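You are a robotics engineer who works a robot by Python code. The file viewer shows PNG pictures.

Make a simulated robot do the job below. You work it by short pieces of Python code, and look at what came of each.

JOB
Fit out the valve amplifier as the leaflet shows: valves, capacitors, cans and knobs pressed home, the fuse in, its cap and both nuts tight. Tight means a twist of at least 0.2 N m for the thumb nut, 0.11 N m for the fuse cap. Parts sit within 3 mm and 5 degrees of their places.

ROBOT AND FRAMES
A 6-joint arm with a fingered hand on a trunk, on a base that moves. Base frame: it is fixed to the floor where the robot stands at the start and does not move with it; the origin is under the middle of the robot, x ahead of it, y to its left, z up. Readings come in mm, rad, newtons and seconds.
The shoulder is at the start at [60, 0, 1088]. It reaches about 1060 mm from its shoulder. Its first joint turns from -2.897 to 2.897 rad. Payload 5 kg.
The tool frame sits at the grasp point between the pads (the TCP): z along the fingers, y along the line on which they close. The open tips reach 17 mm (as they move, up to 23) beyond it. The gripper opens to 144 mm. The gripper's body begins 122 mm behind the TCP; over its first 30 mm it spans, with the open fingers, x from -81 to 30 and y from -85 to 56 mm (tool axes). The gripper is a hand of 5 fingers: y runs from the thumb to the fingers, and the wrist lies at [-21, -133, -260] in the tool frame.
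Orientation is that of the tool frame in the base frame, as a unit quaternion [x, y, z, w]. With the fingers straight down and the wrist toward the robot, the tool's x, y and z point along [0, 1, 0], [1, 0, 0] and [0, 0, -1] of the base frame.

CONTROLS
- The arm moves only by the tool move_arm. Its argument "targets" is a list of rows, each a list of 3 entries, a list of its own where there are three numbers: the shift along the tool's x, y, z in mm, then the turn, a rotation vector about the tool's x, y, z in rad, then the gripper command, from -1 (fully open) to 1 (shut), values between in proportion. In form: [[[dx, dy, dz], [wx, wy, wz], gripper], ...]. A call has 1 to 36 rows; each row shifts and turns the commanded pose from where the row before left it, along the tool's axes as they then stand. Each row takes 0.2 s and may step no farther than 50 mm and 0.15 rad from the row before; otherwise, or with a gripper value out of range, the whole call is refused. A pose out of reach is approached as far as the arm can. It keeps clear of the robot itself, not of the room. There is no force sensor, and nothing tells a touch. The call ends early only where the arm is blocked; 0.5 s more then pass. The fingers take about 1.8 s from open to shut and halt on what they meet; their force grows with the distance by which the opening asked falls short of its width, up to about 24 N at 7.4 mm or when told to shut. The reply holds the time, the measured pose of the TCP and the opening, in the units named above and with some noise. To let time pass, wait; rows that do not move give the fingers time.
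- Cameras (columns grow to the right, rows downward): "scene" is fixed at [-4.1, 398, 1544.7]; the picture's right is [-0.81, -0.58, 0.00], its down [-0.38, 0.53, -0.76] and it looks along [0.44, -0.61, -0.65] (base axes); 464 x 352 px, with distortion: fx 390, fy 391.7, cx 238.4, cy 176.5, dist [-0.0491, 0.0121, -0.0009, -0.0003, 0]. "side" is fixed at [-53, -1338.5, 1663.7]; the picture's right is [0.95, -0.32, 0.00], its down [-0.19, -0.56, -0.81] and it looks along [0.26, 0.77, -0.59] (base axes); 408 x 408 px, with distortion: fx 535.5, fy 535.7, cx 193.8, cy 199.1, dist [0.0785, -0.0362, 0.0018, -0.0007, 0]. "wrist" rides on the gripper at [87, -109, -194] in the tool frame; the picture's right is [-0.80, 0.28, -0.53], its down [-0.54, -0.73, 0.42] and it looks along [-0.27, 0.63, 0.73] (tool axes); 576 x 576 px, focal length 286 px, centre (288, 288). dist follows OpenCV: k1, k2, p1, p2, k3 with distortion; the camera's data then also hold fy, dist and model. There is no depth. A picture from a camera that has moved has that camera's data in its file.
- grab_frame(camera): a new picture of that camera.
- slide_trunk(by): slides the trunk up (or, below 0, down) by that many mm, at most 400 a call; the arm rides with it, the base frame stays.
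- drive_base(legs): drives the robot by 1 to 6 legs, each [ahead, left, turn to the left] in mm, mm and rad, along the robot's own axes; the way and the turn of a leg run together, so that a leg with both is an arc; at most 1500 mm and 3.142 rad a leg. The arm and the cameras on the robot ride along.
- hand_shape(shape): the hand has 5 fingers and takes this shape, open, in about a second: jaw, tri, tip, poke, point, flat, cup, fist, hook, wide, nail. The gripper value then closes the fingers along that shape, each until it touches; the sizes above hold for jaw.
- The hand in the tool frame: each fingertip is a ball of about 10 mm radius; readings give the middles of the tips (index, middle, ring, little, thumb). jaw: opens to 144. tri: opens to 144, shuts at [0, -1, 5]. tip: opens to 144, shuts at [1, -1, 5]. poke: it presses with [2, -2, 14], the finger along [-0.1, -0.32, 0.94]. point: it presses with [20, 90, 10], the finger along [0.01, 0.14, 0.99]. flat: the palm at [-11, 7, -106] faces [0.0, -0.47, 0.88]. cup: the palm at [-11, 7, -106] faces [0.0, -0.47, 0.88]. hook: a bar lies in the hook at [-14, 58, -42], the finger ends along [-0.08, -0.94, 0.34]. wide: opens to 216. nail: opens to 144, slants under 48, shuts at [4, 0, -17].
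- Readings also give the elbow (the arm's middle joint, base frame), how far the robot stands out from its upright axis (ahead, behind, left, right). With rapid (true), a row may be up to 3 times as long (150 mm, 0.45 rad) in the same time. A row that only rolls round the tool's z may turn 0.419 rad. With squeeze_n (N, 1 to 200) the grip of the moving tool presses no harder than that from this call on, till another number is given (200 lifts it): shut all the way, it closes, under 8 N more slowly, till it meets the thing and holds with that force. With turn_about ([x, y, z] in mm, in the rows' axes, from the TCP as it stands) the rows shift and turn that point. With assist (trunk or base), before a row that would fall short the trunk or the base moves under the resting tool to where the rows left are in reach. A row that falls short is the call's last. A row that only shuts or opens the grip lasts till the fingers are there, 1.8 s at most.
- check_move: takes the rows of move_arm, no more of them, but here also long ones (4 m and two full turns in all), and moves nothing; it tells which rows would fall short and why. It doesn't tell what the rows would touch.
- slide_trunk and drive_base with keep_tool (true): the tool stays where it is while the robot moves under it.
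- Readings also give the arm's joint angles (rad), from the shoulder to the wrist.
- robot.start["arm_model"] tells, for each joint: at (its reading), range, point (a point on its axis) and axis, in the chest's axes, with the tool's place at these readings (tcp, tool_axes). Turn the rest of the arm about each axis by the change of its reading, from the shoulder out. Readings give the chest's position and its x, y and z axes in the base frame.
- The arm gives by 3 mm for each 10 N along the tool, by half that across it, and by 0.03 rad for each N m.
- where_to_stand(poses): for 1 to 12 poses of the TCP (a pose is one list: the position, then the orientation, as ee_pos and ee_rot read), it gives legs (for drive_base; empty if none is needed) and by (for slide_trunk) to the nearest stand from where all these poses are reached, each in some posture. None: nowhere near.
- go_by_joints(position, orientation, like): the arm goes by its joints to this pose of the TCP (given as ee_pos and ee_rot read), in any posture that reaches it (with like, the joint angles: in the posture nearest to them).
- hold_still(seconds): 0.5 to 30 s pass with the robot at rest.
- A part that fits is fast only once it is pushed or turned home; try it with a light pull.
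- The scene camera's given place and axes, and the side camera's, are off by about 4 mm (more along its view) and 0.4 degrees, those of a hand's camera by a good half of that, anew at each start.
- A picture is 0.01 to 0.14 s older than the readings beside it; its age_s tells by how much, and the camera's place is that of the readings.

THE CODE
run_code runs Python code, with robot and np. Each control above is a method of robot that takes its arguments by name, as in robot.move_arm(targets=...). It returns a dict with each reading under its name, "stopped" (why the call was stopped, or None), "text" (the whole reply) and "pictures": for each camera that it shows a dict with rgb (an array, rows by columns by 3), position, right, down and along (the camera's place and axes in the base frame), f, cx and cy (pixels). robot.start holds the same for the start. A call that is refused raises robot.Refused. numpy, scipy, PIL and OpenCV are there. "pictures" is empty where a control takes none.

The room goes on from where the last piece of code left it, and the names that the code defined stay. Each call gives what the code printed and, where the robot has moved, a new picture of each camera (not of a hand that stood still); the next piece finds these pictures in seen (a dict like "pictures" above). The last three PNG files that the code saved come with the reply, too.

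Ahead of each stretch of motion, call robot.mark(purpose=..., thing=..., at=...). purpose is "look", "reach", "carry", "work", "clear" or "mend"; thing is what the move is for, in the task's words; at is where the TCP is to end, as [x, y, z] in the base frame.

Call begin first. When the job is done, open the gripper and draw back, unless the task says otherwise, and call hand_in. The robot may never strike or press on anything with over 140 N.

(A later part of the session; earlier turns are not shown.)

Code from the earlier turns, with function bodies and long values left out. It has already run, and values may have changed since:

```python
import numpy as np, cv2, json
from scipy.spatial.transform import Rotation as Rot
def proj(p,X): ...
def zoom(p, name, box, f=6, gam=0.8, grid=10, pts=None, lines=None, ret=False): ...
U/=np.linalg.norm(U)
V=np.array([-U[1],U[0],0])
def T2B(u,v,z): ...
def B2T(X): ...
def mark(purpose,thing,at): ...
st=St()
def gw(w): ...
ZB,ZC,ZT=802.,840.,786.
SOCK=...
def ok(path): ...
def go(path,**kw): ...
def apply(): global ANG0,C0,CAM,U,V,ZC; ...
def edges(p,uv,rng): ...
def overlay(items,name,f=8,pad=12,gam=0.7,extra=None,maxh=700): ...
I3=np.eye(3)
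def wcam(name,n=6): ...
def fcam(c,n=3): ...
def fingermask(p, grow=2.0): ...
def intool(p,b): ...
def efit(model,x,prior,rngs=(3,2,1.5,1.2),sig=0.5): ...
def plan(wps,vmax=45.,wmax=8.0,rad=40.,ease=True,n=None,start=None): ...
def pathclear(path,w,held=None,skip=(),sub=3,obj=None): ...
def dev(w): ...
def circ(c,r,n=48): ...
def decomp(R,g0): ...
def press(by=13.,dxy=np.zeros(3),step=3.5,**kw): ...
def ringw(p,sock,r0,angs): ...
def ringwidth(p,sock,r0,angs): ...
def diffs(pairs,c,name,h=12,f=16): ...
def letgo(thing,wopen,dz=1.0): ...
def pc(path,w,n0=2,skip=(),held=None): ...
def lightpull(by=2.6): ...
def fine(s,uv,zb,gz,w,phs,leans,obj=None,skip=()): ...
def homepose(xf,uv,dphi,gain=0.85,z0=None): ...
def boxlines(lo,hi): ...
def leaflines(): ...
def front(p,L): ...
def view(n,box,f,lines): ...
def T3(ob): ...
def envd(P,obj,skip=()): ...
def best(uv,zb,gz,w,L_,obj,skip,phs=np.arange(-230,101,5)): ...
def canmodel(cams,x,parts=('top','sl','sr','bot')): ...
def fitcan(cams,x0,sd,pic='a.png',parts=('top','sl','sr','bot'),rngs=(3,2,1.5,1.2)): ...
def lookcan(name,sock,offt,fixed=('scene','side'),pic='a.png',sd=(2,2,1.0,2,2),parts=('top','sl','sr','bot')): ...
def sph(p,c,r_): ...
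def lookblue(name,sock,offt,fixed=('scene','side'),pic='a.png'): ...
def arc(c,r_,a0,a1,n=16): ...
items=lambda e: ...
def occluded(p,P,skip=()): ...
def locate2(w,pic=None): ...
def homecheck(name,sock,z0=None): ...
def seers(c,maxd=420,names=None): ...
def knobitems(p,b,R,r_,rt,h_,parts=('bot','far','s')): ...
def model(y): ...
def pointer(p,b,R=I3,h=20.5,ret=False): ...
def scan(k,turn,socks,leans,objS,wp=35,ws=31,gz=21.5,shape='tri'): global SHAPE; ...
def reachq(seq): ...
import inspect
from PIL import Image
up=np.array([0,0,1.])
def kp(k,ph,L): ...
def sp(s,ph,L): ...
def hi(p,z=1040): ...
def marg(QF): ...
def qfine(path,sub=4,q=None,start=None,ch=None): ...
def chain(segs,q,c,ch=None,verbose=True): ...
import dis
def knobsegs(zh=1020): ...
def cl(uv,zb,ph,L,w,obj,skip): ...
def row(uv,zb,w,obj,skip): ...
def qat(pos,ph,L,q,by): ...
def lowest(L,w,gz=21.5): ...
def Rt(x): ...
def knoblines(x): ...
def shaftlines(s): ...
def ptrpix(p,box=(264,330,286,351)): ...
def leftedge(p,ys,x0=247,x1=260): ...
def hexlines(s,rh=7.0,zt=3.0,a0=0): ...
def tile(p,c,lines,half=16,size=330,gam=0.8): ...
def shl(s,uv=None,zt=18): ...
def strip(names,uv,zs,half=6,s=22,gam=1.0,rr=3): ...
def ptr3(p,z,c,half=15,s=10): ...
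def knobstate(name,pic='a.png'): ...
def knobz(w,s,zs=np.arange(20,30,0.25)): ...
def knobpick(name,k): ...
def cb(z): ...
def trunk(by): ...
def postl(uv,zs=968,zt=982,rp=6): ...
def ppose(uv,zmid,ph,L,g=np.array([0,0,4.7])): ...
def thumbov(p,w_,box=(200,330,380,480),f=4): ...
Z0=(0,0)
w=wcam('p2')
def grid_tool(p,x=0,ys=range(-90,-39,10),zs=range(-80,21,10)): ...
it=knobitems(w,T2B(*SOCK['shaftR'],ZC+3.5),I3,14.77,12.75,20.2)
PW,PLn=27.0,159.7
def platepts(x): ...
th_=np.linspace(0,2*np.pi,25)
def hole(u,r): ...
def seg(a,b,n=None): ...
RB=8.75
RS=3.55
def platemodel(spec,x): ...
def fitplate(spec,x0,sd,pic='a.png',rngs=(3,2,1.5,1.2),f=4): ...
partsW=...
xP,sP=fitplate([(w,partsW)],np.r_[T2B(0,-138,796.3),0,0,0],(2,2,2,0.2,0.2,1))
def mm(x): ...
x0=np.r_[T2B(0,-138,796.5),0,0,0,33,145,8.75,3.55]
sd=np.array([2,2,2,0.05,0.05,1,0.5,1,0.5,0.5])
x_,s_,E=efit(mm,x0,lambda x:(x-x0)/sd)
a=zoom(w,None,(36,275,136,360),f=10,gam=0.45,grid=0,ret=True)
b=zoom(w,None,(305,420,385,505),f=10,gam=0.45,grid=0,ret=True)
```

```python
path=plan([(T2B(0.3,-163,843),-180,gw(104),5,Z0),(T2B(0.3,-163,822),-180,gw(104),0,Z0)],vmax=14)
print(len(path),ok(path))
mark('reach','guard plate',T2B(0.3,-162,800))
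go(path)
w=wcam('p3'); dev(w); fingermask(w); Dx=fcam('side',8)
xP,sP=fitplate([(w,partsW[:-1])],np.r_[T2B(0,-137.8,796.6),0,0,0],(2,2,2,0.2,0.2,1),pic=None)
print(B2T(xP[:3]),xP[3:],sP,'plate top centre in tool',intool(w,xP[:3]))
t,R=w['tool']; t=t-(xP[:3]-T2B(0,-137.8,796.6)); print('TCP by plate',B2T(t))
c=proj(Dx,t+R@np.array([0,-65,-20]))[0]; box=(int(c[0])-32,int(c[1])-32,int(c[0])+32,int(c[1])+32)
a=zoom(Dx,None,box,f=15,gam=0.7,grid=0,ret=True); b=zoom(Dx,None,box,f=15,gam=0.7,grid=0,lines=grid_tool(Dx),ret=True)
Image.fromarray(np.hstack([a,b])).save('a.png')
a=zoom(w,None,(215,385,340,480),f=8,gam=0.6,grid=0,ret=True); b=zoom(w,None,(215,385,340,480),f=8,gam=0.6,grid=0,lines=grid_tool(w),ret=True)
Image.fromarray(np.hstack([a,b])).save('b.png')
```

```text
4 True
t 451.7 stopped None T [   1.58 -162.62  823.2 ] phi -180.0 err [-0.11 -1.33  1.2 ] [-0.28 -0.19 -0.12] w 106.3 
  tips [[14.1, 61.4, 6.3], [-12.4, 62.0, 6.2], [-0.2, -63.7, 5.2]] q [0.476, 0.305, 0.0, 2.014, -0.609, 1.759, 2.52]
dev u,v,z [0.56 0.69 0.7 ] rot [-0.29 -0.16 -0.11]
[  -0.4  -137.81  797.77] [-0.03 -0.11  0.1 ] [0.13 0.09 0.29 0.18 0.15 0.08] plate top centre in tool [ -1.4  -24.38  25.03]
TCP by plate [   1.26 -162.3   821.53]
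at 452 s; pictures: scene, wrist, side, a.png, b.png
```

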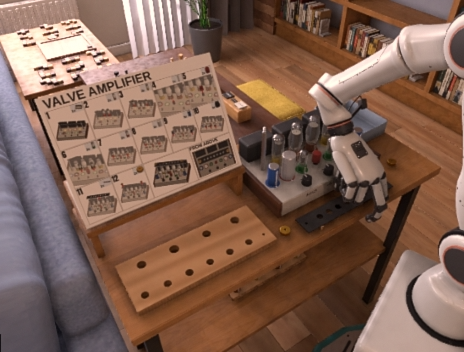

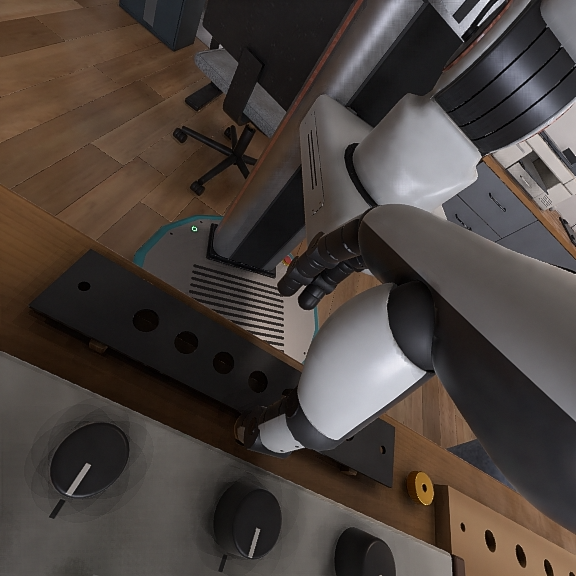

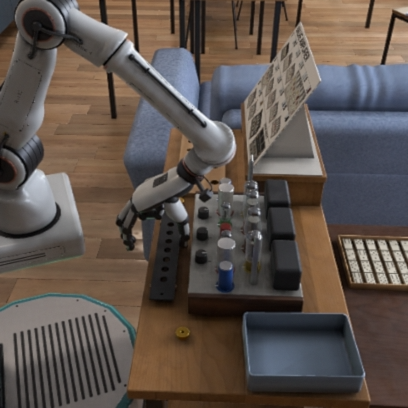

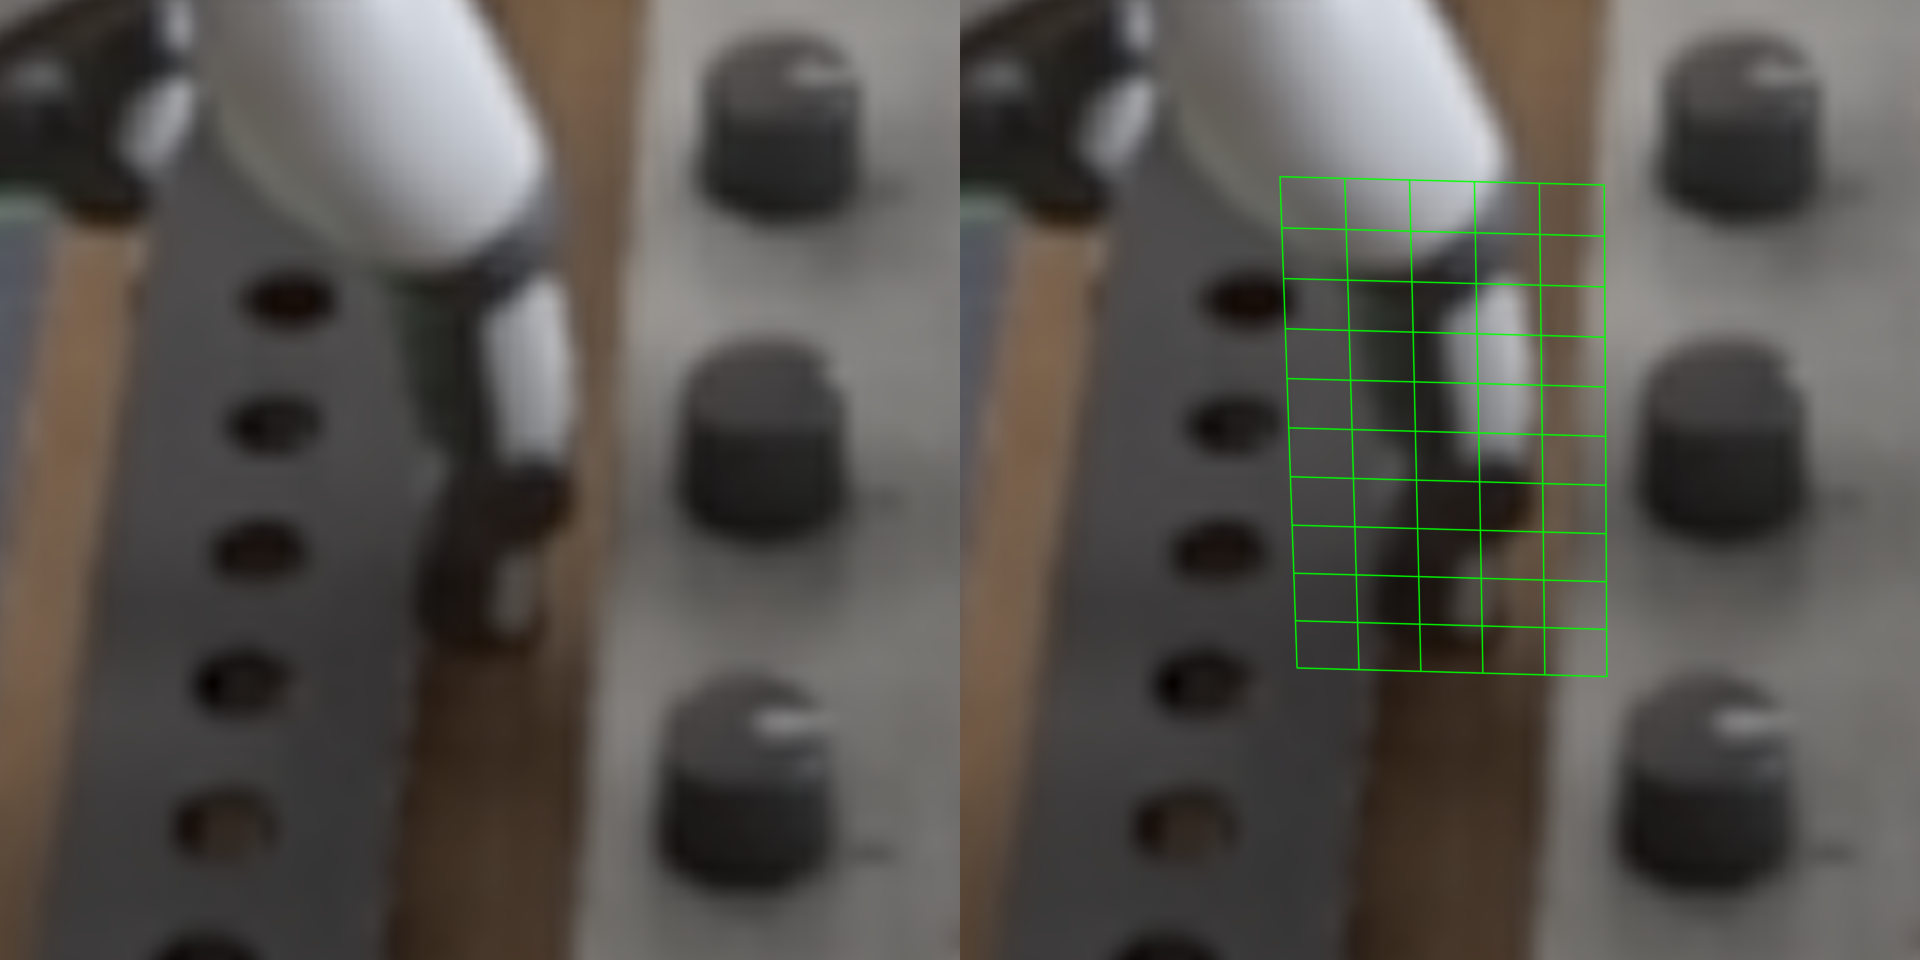

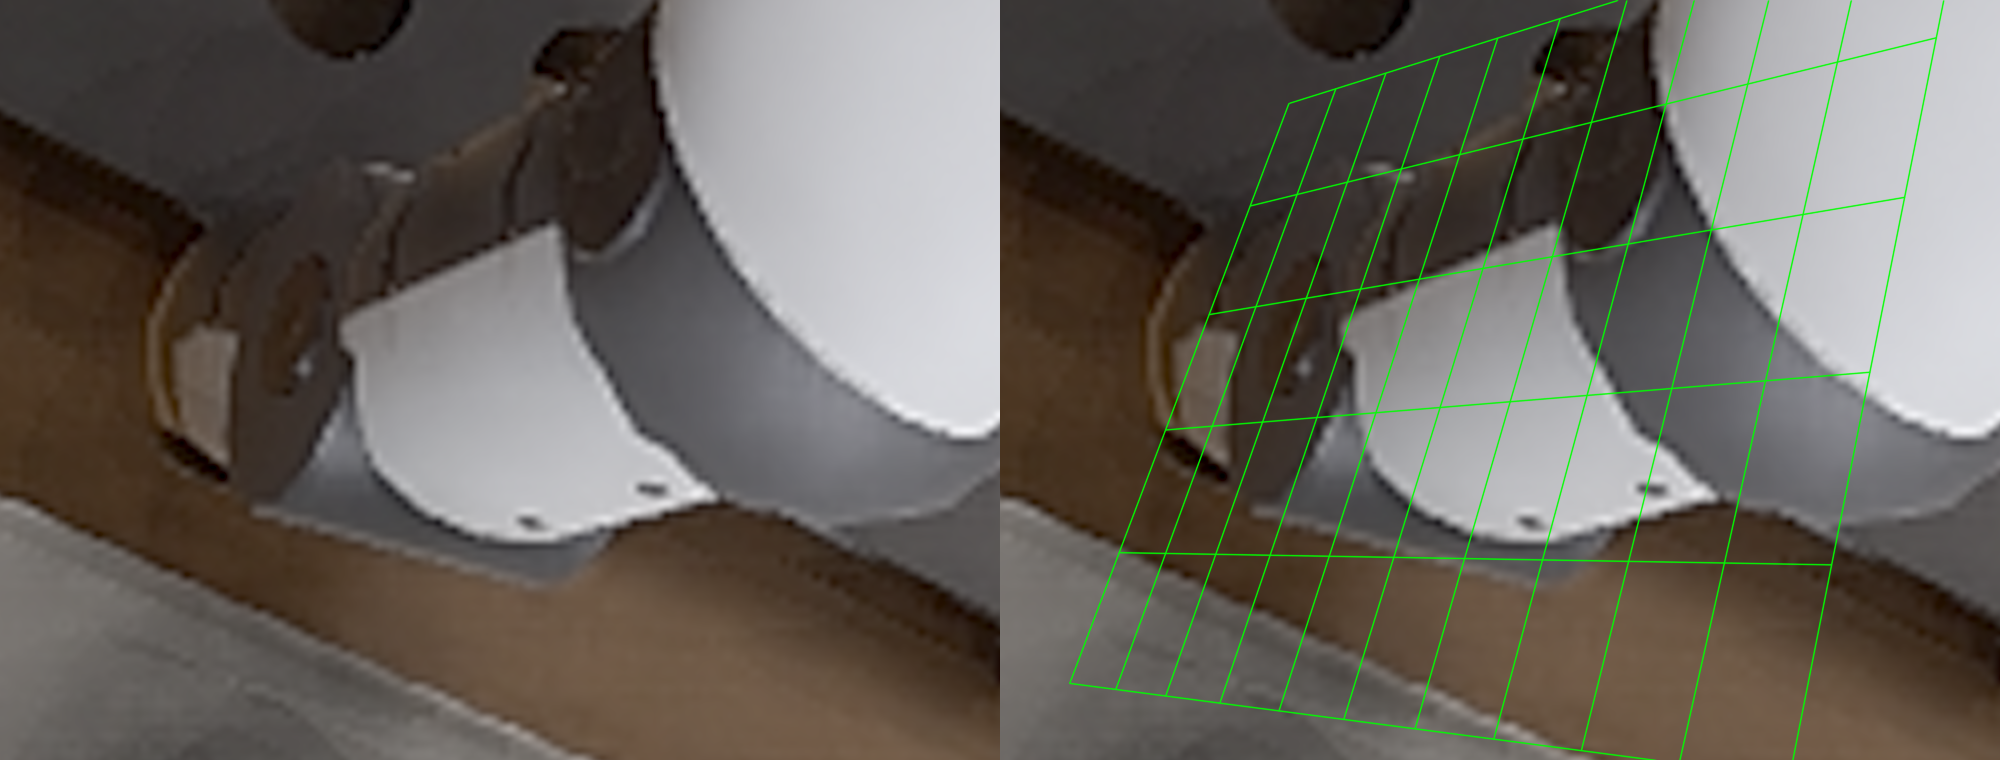

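```python
tgt=st.p+1.2*V-1.0*U-21.3*up
go([np.r_[st.p+1.2*V-1.0*U-up*d,-180,gw(104),0,0] for d in (5,12,18,21.3)])
w=wcam('p4'); dev(w); fingermask(w)
partsW=[hole(u,8.73) for u in (0,33,66,99)]+[hole(145,3.5),seg((10,-PW),(105,-PW)),seg((125,-PW),(PLn-2,-PW)),seg((PLn,-PW+2),(PLn,PW-2))]
partsL=[seg((-PLn,-5),(-PLn,PW-2))]
xP,sP=fitplate([(w,partsW+partsL)],np.r_[T2B(0,-137.8,796.6),0,0,0],(2,2,2,0.2,0.2,1))
print(B2T(xP[:3]),xP[3:],sP,'plate top centre in tool',intool(w,xP[:3]))
```

```text
t 453.1 stopped None T [  -0.5  -162.25  800.5 ] phi -180.0 err [-0.49 -0.03 -0.2 ] [-0.28 -0.19 -0.12] w 106.3 
  tips [[14.1, 61.4, 6.3], [-12.4, 62.0, 6.2], [-0.2, -63.7, 5.2]] q [0.473, 0.347, 0.0, 2.018, -0.581, 1.7, 2.552]
dev u,v,z [-0.26  0.76  0.18] rot [-0.25 -0.18 -0.13]
[  -0.96 -138.39  796.6 ] [-0.   -0.09  0.08] [0.1  0.07 0.11 0.17 0.06 0.06] plate top centre in tool [ -0.07 -22.63   4.39]
at 453 s; pictures: scene, wrist, side, a.png
```

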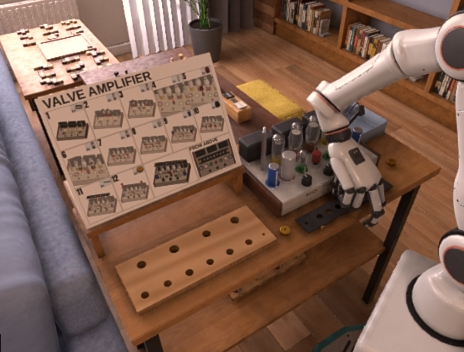

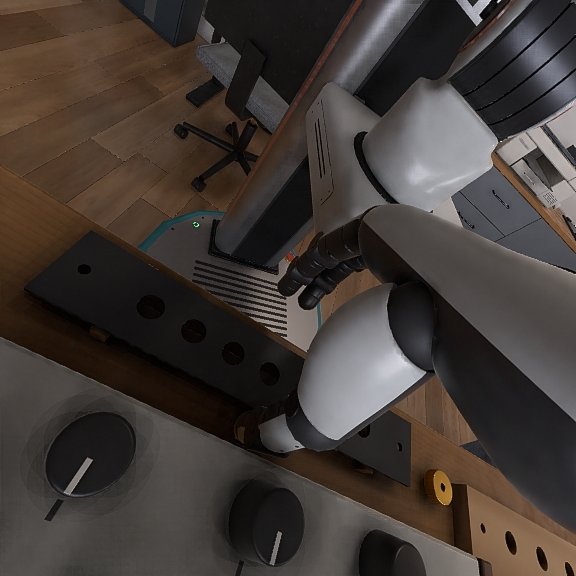

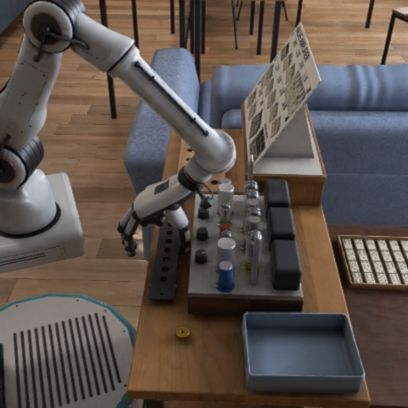

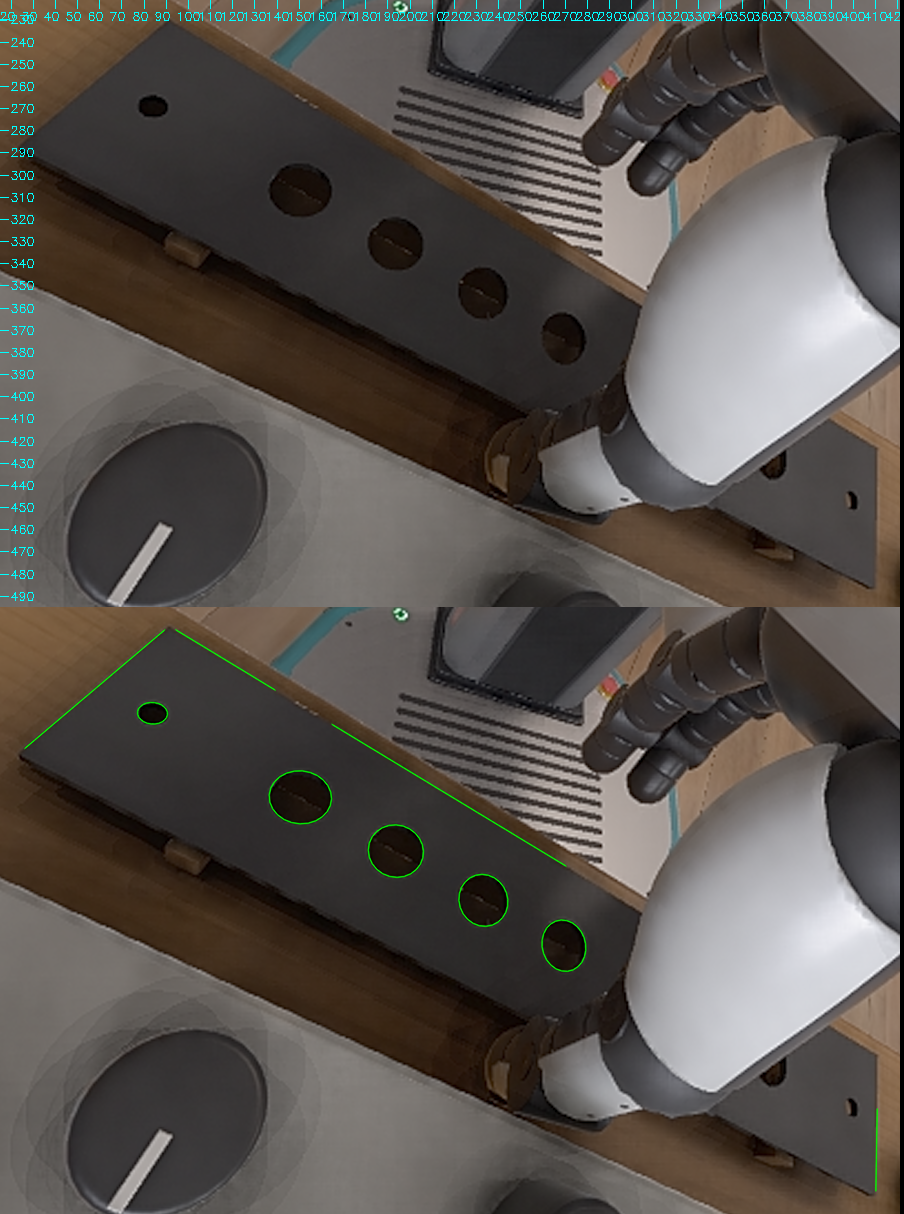

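```python
p0=st.p.copy()
go([np.r_[p0-up*0.4,-180,gw(92),0,0],np.r_[p0-up*0.7,-180,gw(80),0,0],np.r_[p0-up*0.8,-180,gw(68),0,0],np.r_[p0-up*0.8,-180,gw(58),0,0],np.r_[p0-up*0.8,-180,1.0,0,0],np.r_[p0-up*0.8,-180,1.0,0,0]],squeeze_n=24)
w=wcam('p5'); dev(w); fingermask(w)
T=np.array(w['r']['fingertips']); yc=((T[0,1]+T[1,1])/2+T[4,1])/2
t,R=w['tool']
x0=np.r_[t+R@np.array([0,yc,3.6]),0,0,0]
xP,sP=fitplate([(w,partsW[1:]+partsL)],x0,(3,3,2,1,1,2),rngs=(6,4,3,2,1.5,1.2))
print(B2T(xP[:3]),xP[3:],sP,'plate top centre in tool',intool(w,xP[:3]))
```

```text
t 457.3 stopped None T [  -1.19 -161.01  799.2 ] phi -180.0 err [ 0.91  0.17 -0.7 ] [-0.28 -0.19 -0.12] w 50.9 
  tips [[12.2, 36.1, 4.6], [-12.9, 35.7, 4.8], [-0.4, -33.2, 4.5]] q [0.475, 0.349, 0.0, 2.018, -0.581, 1.696, 2.553]
dev u,v,z [-0.51  1.14 -0.35] rot [-0.26 -0.14 -0.15]
[   0.21 -162.69  796.16] [ 0.19 -0.11 -0.62] [0.16 0.09 0.13 0.28 0.07 0.09] plate top centre in tool [1.42 2.04 3.38]
at 457 s; pictures: scene, wrist, side, a.png
```

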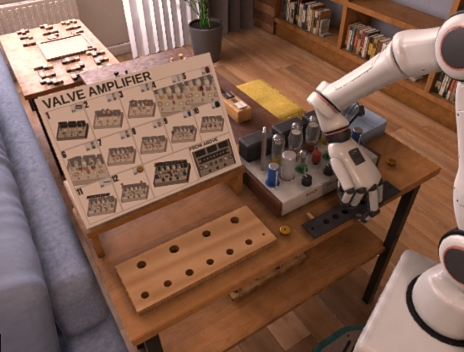

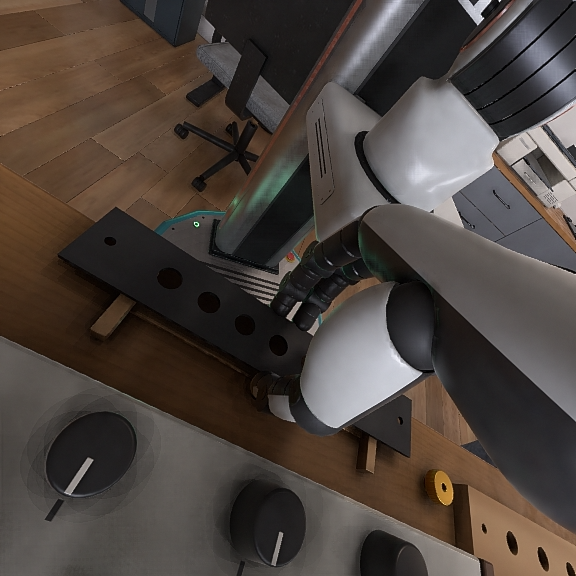

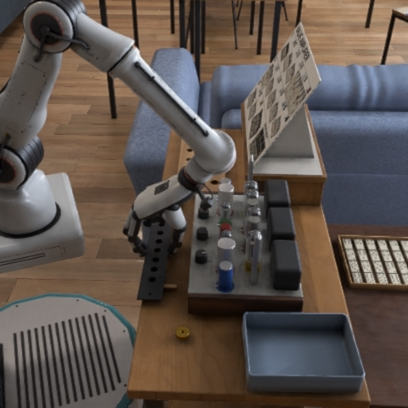

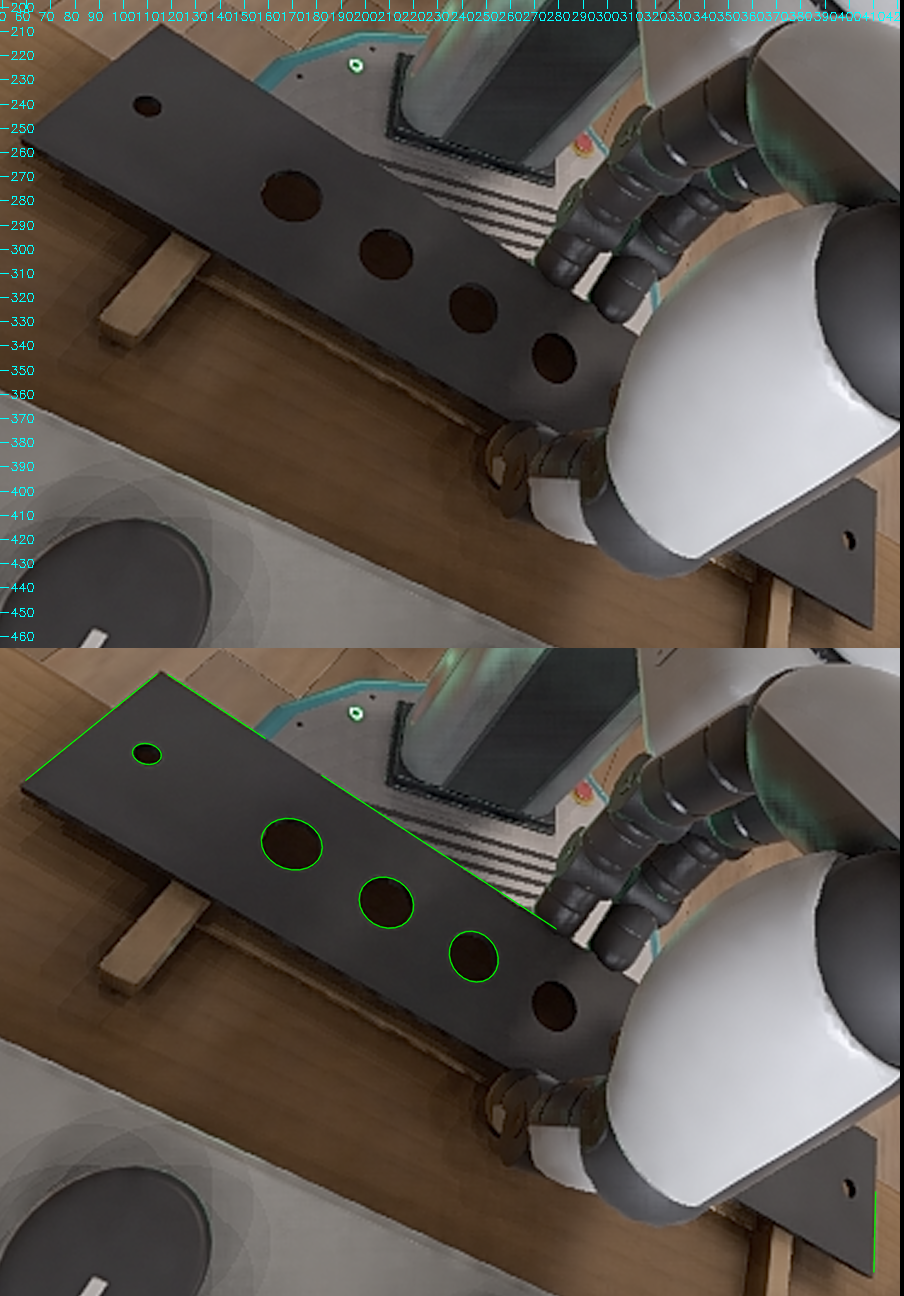

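```python
mark('carry','guard plate',T2B(0,60,974))
go([np.r_[st.p+up*d,-180,1.0,0,0] for d in (3,8,15)])
def platefit(name,xprev_tool=None,pic='a.png',parts=None):
    w=wcam(name); fingermask(w); t,R=w['tool']
    x0=np.r_[t+R@xprev_tool[:3],xprev_tool[3:]]
    xP,sP=fitplate([(w,parts or (partsW+partsL))],x0,(3,3,2,2,2,2),rngs=(5,3,2,1.5,1.2),pic=pic)
    return w,xP,sP
w,xP,sP=platefit('p6',np.r_[1.42,2.04,3.38,0.19,-0.11,-0.62]); dev(w)
print(B2T(xP[:3]),xP[3:],sP,'in tool',intool(w,xP[:3]))
```

```text
t 458.4 stopped None T [  -0.66 -162.1   815.5 ] phi -180.0 err [-0.29  0.07  0.6 ] [-0.28 -0.19 -0.12] w 50.1 
  tips [[12.2, 36.1, 4.6], [-12.4, 35.7, 5.1], [-0.4, -33.2, 4.5]] q [0.475, 0.321, 0.0, 2.012, -0.6, 1.74, 2.531]
dev u,v,z [-0.73  0.5   0.47] rot [-0.23 -0.21 -0.15]
[   0.07 -163.18  811.46] [-0.13 -0.85 -0.35] [0.13 0.07 0.11 0.28 0.07 0.07] in tool [1.5  1.9  3.91]
at 458 s; pictures: scene, wrist, side, a.png
```

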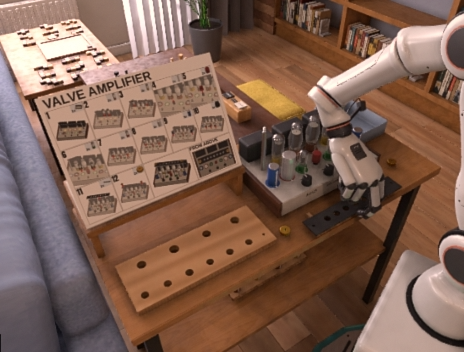

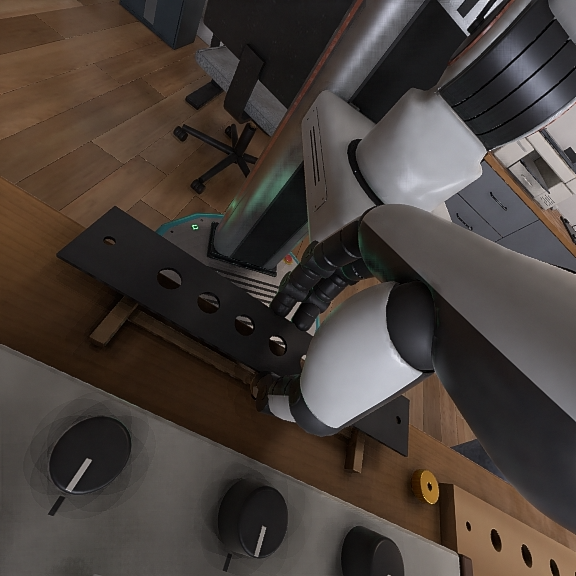

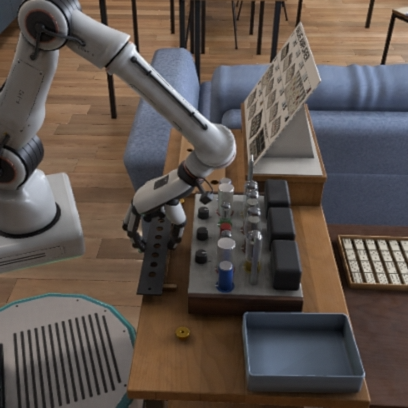

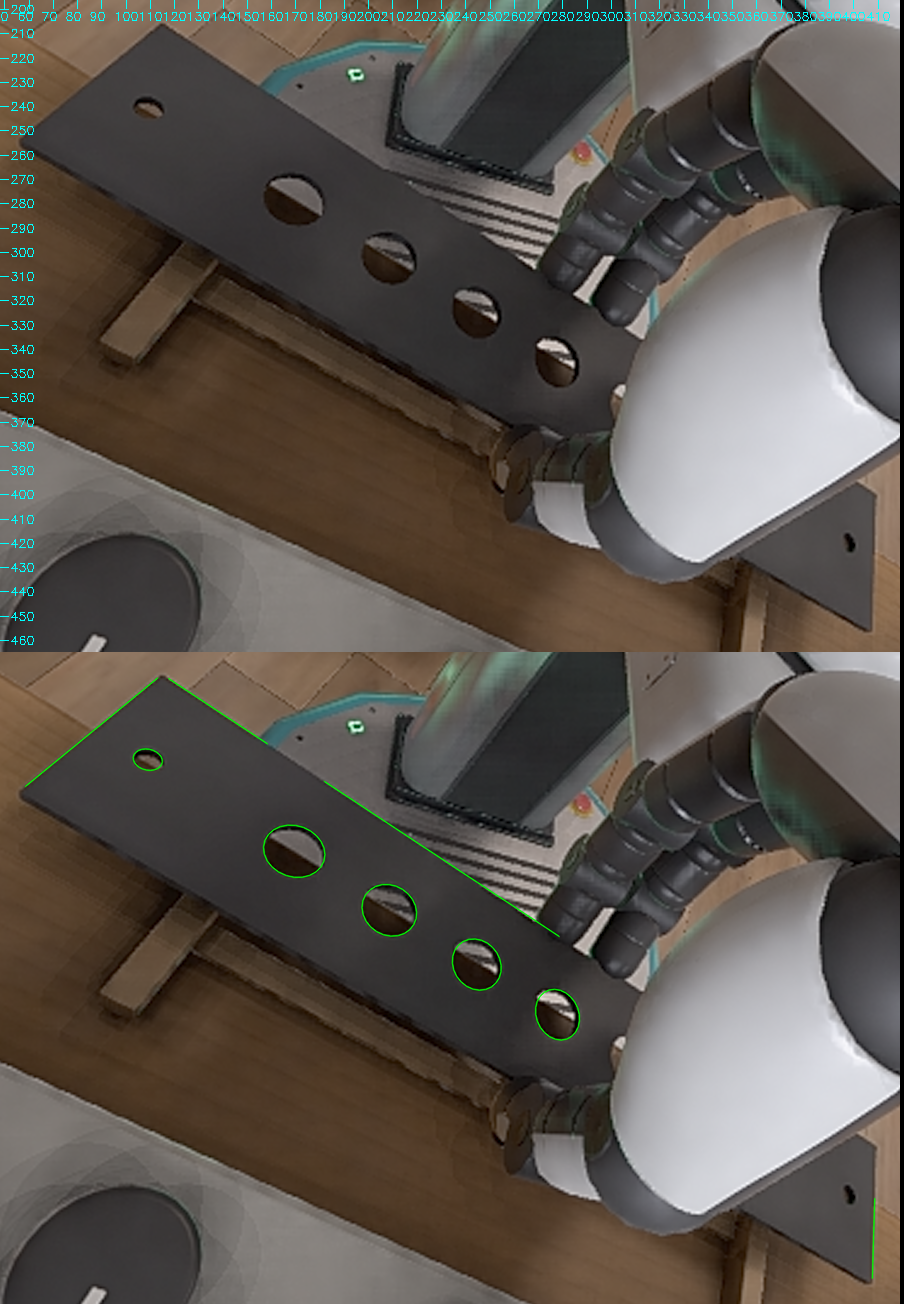

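```python
trunk(110)
hovS=T2B(-1.0,61.2,996)
path=plan([(T2B(-0.5,-90,1008),-179.8,1.0,60,Z0),(T2B(-1,61.2,1008),-179.65,1.0,12,Z0),(hovS,-179.65,1.0,0,Z0)],vmax=35)
Q,QF=qfine(path); print(len(path),marg(QF),pathclear(path,50),[tuple(np.round(B2T(r[:3])[1:])) for r in path])
assert ok(path)
go(path)
w=wcam('p7'); 
try: locate2(w)
except Exception as ex: print(ex)
dev(w); fingermask(w); t,R=w['tool']
xP,sP=fitplate([(w,partsW+partsL)],np.r_[t+R@np.array([1.5,1.9,3.9]),-0.1,-0.85,0],(3,3,2,2,2,2),rngs=(5,3,2,1.5,1.2))
print(B2T(xP[:3]),xP[3:],sP,'in tool',intool(w,xP[:3]))
f=platepts(xP); print('holes',B2T(f(np.array([[-145.,0],[145,0]]))))
```

```text
None [-170.8, -189.5, 1117.9]
cmd [  -0.16 -161.94  925.18] -180.00530127960656 0.7413196308579018
9 (0.3, np.int64(5)) ((37.3, 'brownL', 8), (1000000000.0,)) [(np.float64(-151.0), np.float64(938.0)), (np.float64(-128.0), np.float64(964.0)), (np.float64(-102.0), np.float64(987.0)), (np.float64(-71.0), np.float64(1002.0)), (np.float64(-37.0), np.float64(1008.0)), (np.float64(-3.0), np.float64(1008.0)), (np.float64(32.0), np.float64(1008.0)), (np.float64(58.0), np.float64(1007.0)), (np.float64(61.0), np.float64(996.0))]
t 462.6 stopped None T [ -1.23  60.83 993.4 ] phi -179.7 err [-0.26  0.35 -2.6 ] [ 0.06 -0.09 -0.06] w 49.8 
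  tips [[12.2, 36.1, 4.6], [-12.4, 35.7, 5.1], [-0.4, -33.2, 4.5]] q [0.438, 0.836, 0.0, 1.002, -1.063, 2.538, 2.047]
locate2 10 [ 0.16 -1.28  0.74 -0.04 -0.01  0.  ] [0.27 0.26 0.36]
dev u,v,z [ 0.27  1.89 -0.91] rot [-0.03 -0.11 -0.01]
[  0.9   61.56 990.95] [-0.98 -0.59  0.12] [0.12 0.07 0.12 0.28 0.07 0.07] in tool [1.62 1.55 4.13]
holes [[-144.09   61.24  989.47]
 [ 145.89   61.87  992.44]]
at 463 s; pictures: scene, wrist, side, a.png
```

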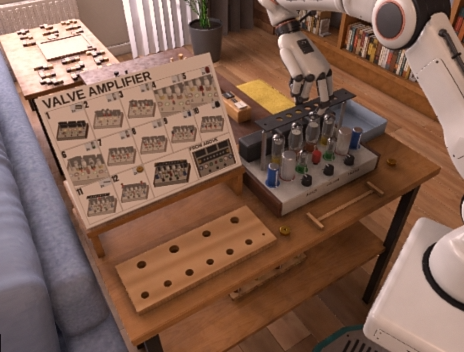

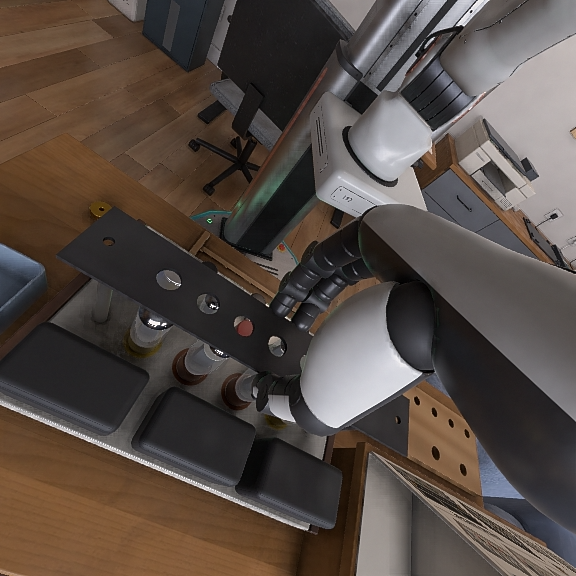

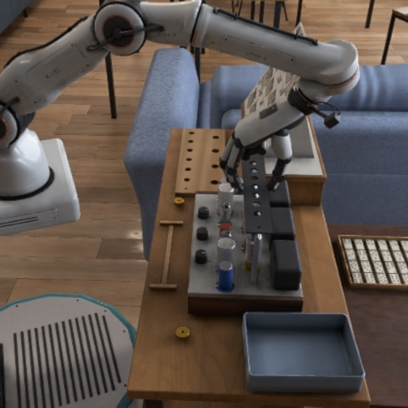

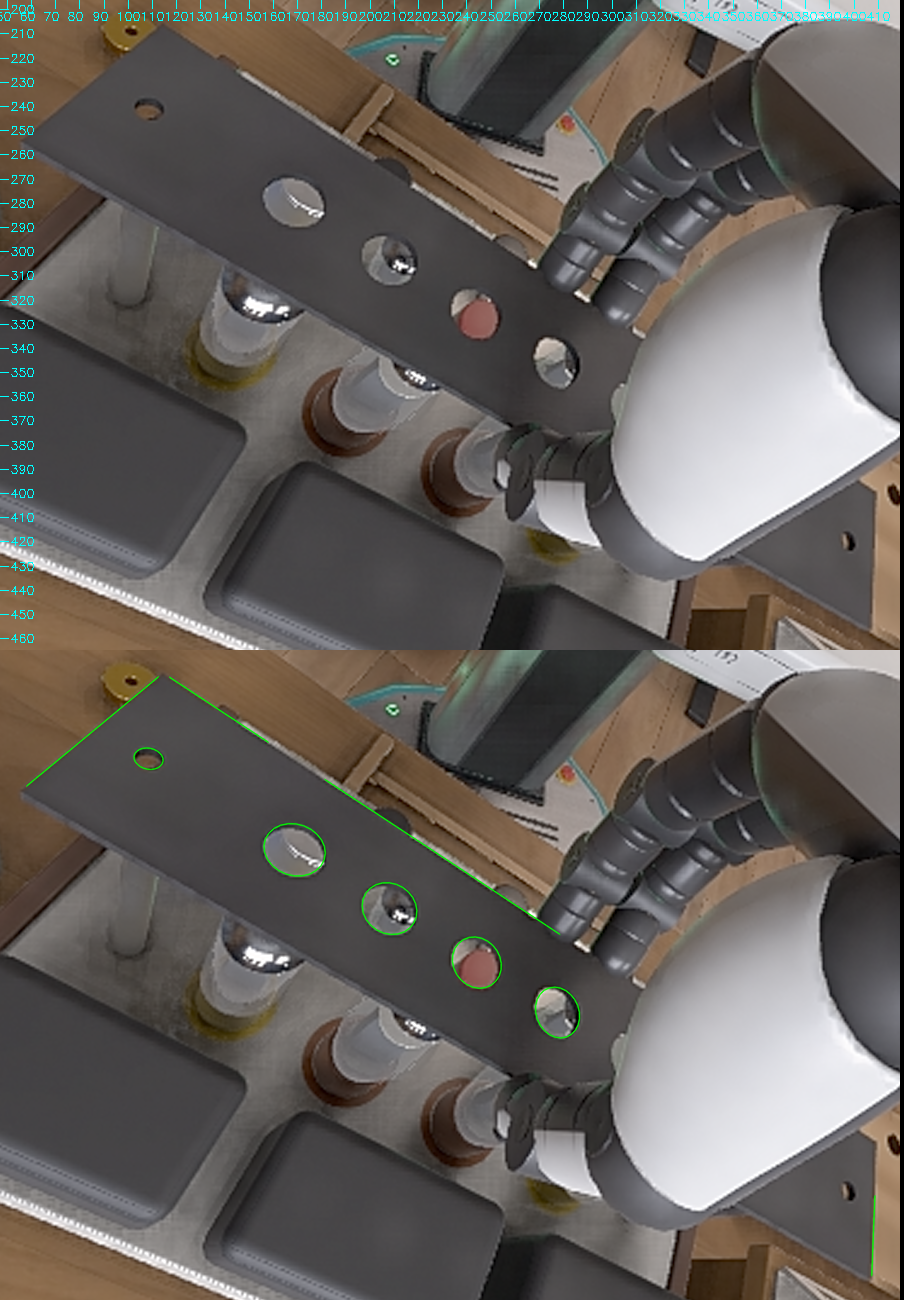

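```python
def holearcs(p,x,u,r,tk,span=65,far=True):
    f=platepts(x); c=f(np.array([[u,0.]]))[0]; d=np.array(p['position'])-c; a=np.arctan2(d@V,d@U)
    an=a+np.radians(np.linspace(-span,span,13))
    out=[np.c_[u+r*np.cos(an),r*np.sin(an),np.zeros(13)]]
    if far:
        an=a+np.pi+np.radians(np.linspace(-span+15,span-15,11)); out.append(np.c_[u+r*np.cos(an),r*np.sin(an),np.full(11,-tk)])
    return out
def seg3(a,b,z=0): s=seg(a,b); return np.c_[s,np.full(len(s),z)]
def pm2(p,x,xref,small=True):
    f=platepts(x[:6]); tk=x[6]; parts=[]
    for u in (0,33,66,99): parts+=holearcs(p,xref,u,8.73,tk)
    if small: parts+=holearcs(p,xref,145,3.5,tk)+holearcs(p,xref,-145,3.5,tk,span=50,far=False)
    parts+=[seg3((25,-x[7]),(PLn-2,-x[7])),seg3((x[8],-PW+2),(x[8],PW-2)),seg3((-x[8],-12),(-x[8],PW-2)),seg3((22,x[7]),(PLn-2,x[7]),-tk),seg3((-PLn+2,x[7]),(-100,x[7]),-tk)]
    return [(p,f(a)) for a in parts]
def fit2(w,x0,pic='a.png',small=True,f=4):
    x0=np.r_[x0[:6],3.0,27,159.7]; sd=np.array([2,2,2,2,2,2,0.5,0.2,0.3])
    x,s,E=efit(lambda x:pm2(w,x,x0[:6],small),x0,lambda x:(x-x0)/sd,rngs=(2.5,2,1.5,1.2,1.0))
    if pic: overlay(pm2(w,x,x0[:6],small),pic,f=f,pad=10,maxh=900)
    H_=B2T(platepts(x[:6])(np.array([[-145.,0],[145,0]])))
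    print('centre',B2T(x[:3]),'rot',x[3:6],'geom',x[6:],'sd',s[:6].round(2),'\n holes',H_[0],H_[1])
    return x,H_
x7,H7=fit2(w,xP)
a=zoom(w,None,(92,225,128,257),f=22,gam=0.6,grid=0,ret=True); b=zoom(w,None,(382,404,418,436),f=22,gam=0.6,grid=0,ret=True)
L_=[proj(w,L) for p,L in pm2(w,x7,x7[:6])]+[proj(w,circ(T2B(s*145,60.1,982.3),2.2)) for s in (-1,1)]
c=zoom(w,None,(92,225,128,257),f=22,gam=0.6,grid=0,lines=L_,ret=True); d=zoom(w,None,(382,404,418,436),f=22,gam=0.6,grid=0,lines=L_,ret=True)
Image.fromarray(np.vstack([np.hstack([a,b]),np.hstack([c,d])])).save('b.png')
```

```text
centre [  0.84  61.42 990.75] rot [-1.17 -0.58  0.19] geom [  3.2   27.05 159.9 ] sd [0.13 0.1  0.25 0.4  0.07 0.04] 
 holes [-144.15   60.93  989.3 ] [145.83  61.92 992.2 ]
at 463 s; pictures: a.png, b.png
```

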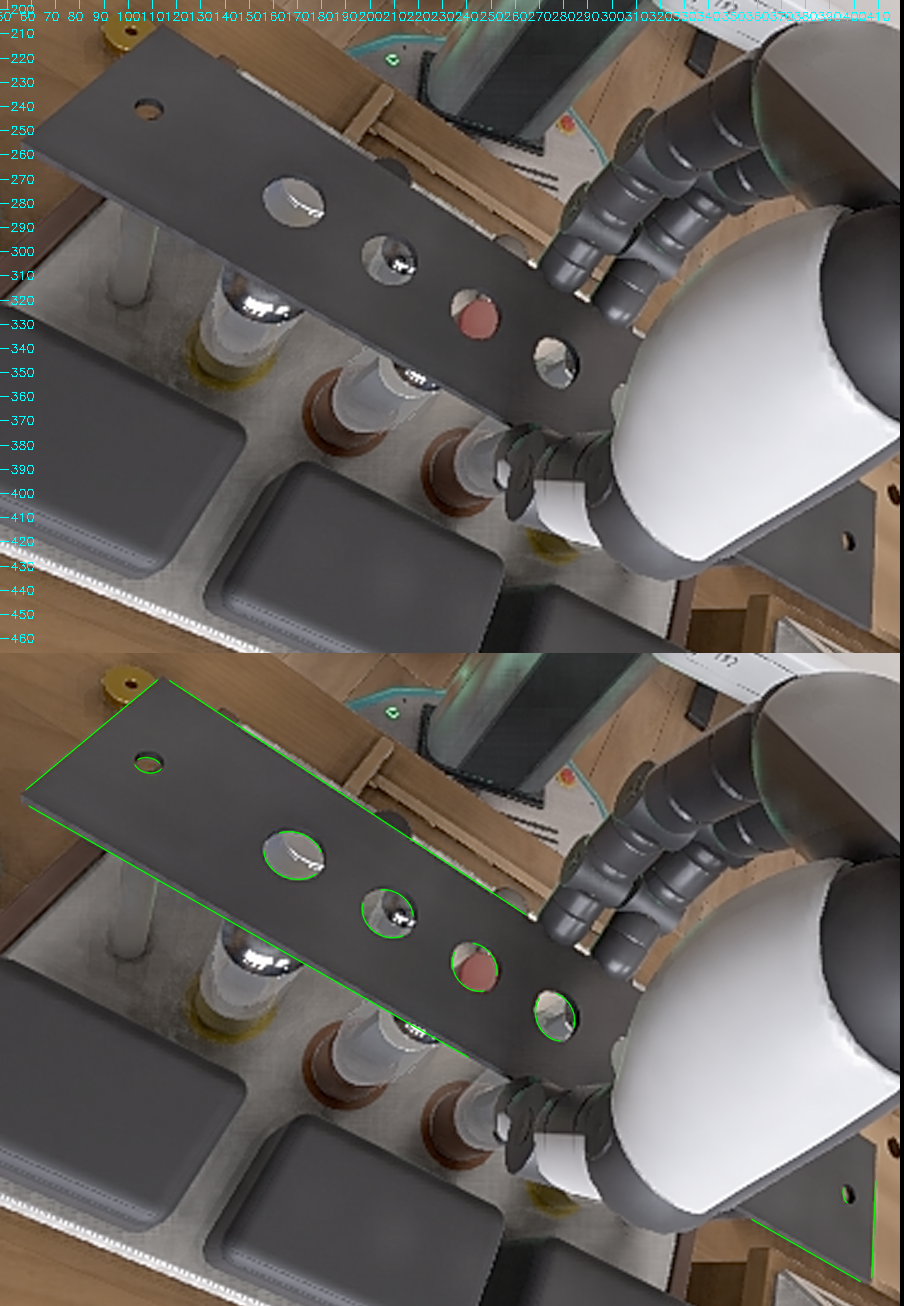

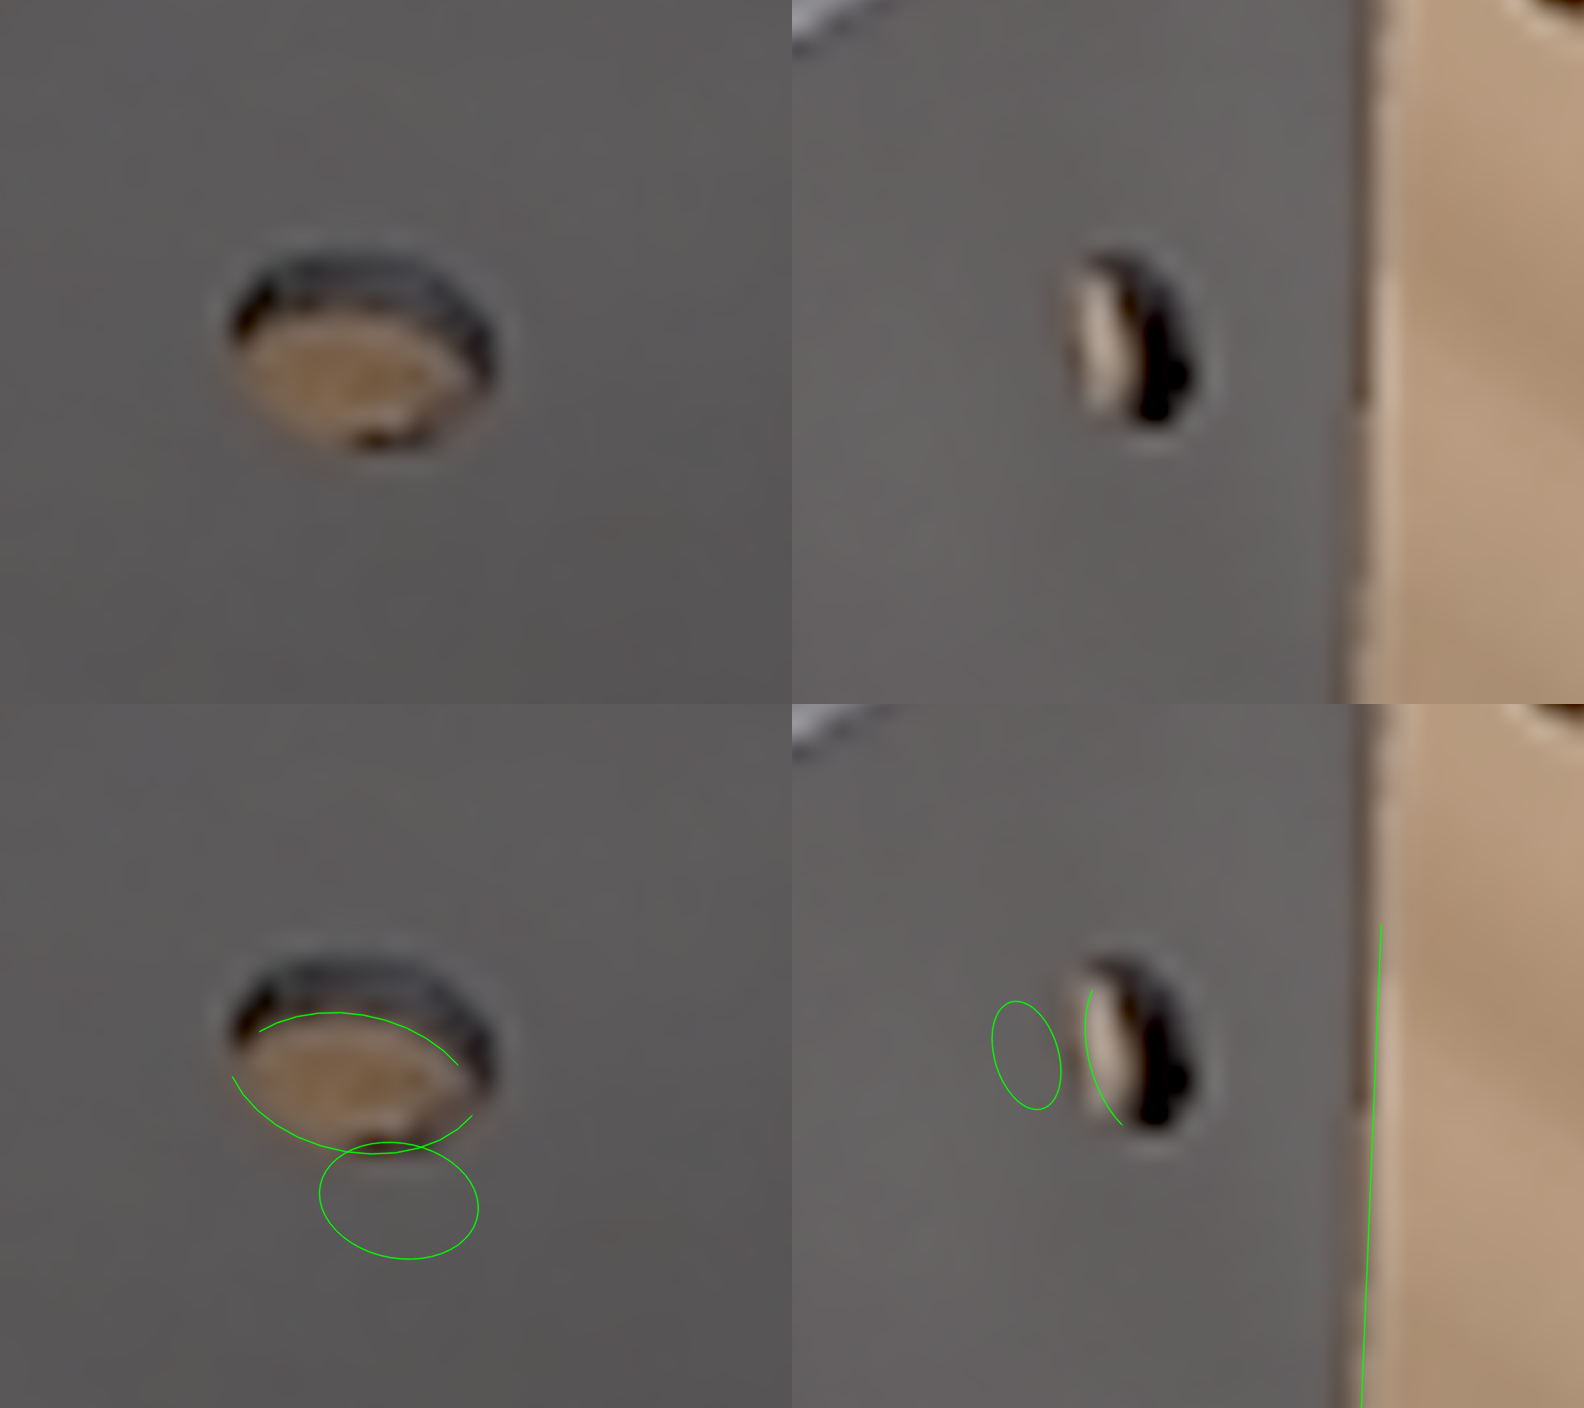

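```python
p1=st.p-0.85*U-1.3*V-up*3.6; ph=st.phi-0.19; Lp=(0.9,-0.85)
go([np.r_[(st.p+p1)/2+up*0.6,(st.phi+ph)/2,1.0,Lp[0]*0.7,Lp[1]*0.7],np.r_[p1,ph,1.0,Lp]])
def platelook(name,xprev,dp,drot):
    w=wcam(name); locate2(w); dev(w); fingermask(w)
    x,H_=fit2(w,np.r_[xprev[:3]+dp,xprev[3:6]+drot],pic=None)
    L_=[proj(w,L) for p,L in pm2(w,x,x[:6])]+[proj(w,circ(T2B(s*145.03,60.1,982.3),2.2)) for s in (-1,1)]
    f=platepts(x[:6]); L_+=[proj(w,f(hole(s*145,3.5))) for s in (-1,1)]
    cs=proj(w,f(np.array([[145.,0],[-145,0]])))
    ims=[[zoom(w,None,(int(c[0])-16,int(c[1])-13,int(c[0])+16,int(c[1])+13),f=24,gam=0.6,grid=0,lines=l,ret=True) for c in cs] for l in (None,L_)]
    Image.fromarray(np.vstack([np.hstack(r) for r in ims])).save('a.png')
    return w,x,H_
w,x8,H8=platelook('p8',x7,-0.85*U-1.3*V-up*3.6,np.array([0.9,0.85,-0.19]))
```

```text
t 463.5 stopped None T [ -1.9   60.89 992.  ] phi -179.8 err [ 0.94 -0.32 -0.4 ] [-0.04 -0.09  0.19] w 49.0 
  tips [[12.2, 36.1, 4.6], [-12.4, 35.8, 5.1], [1.4, -33.0, 3.5]] q [0.443, 0.817, 0.0, 1.035, -1.005, 2.477, 2.086]
locate2 10 [-0.64 -1.53 -0.24 -0.05  0.02 -0.03] [0.27 0.26 0.35]
dev u,v,z [ 0.88  1.72 -0.39] rot [-0.04 -0.03  0.14]
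centre [  1.13  60.15 987.29] rot [-0.96  0.04 -1.42] geom [  3.24  27.05 159.96] sd [0.13 0.1  0.25 0.39 0.07 0.04] 
 holes [-143.82   63.73  987.36] [146.09  56.57 987.22]
at 463 s; pictures: scene, wrist, side, a.png
```

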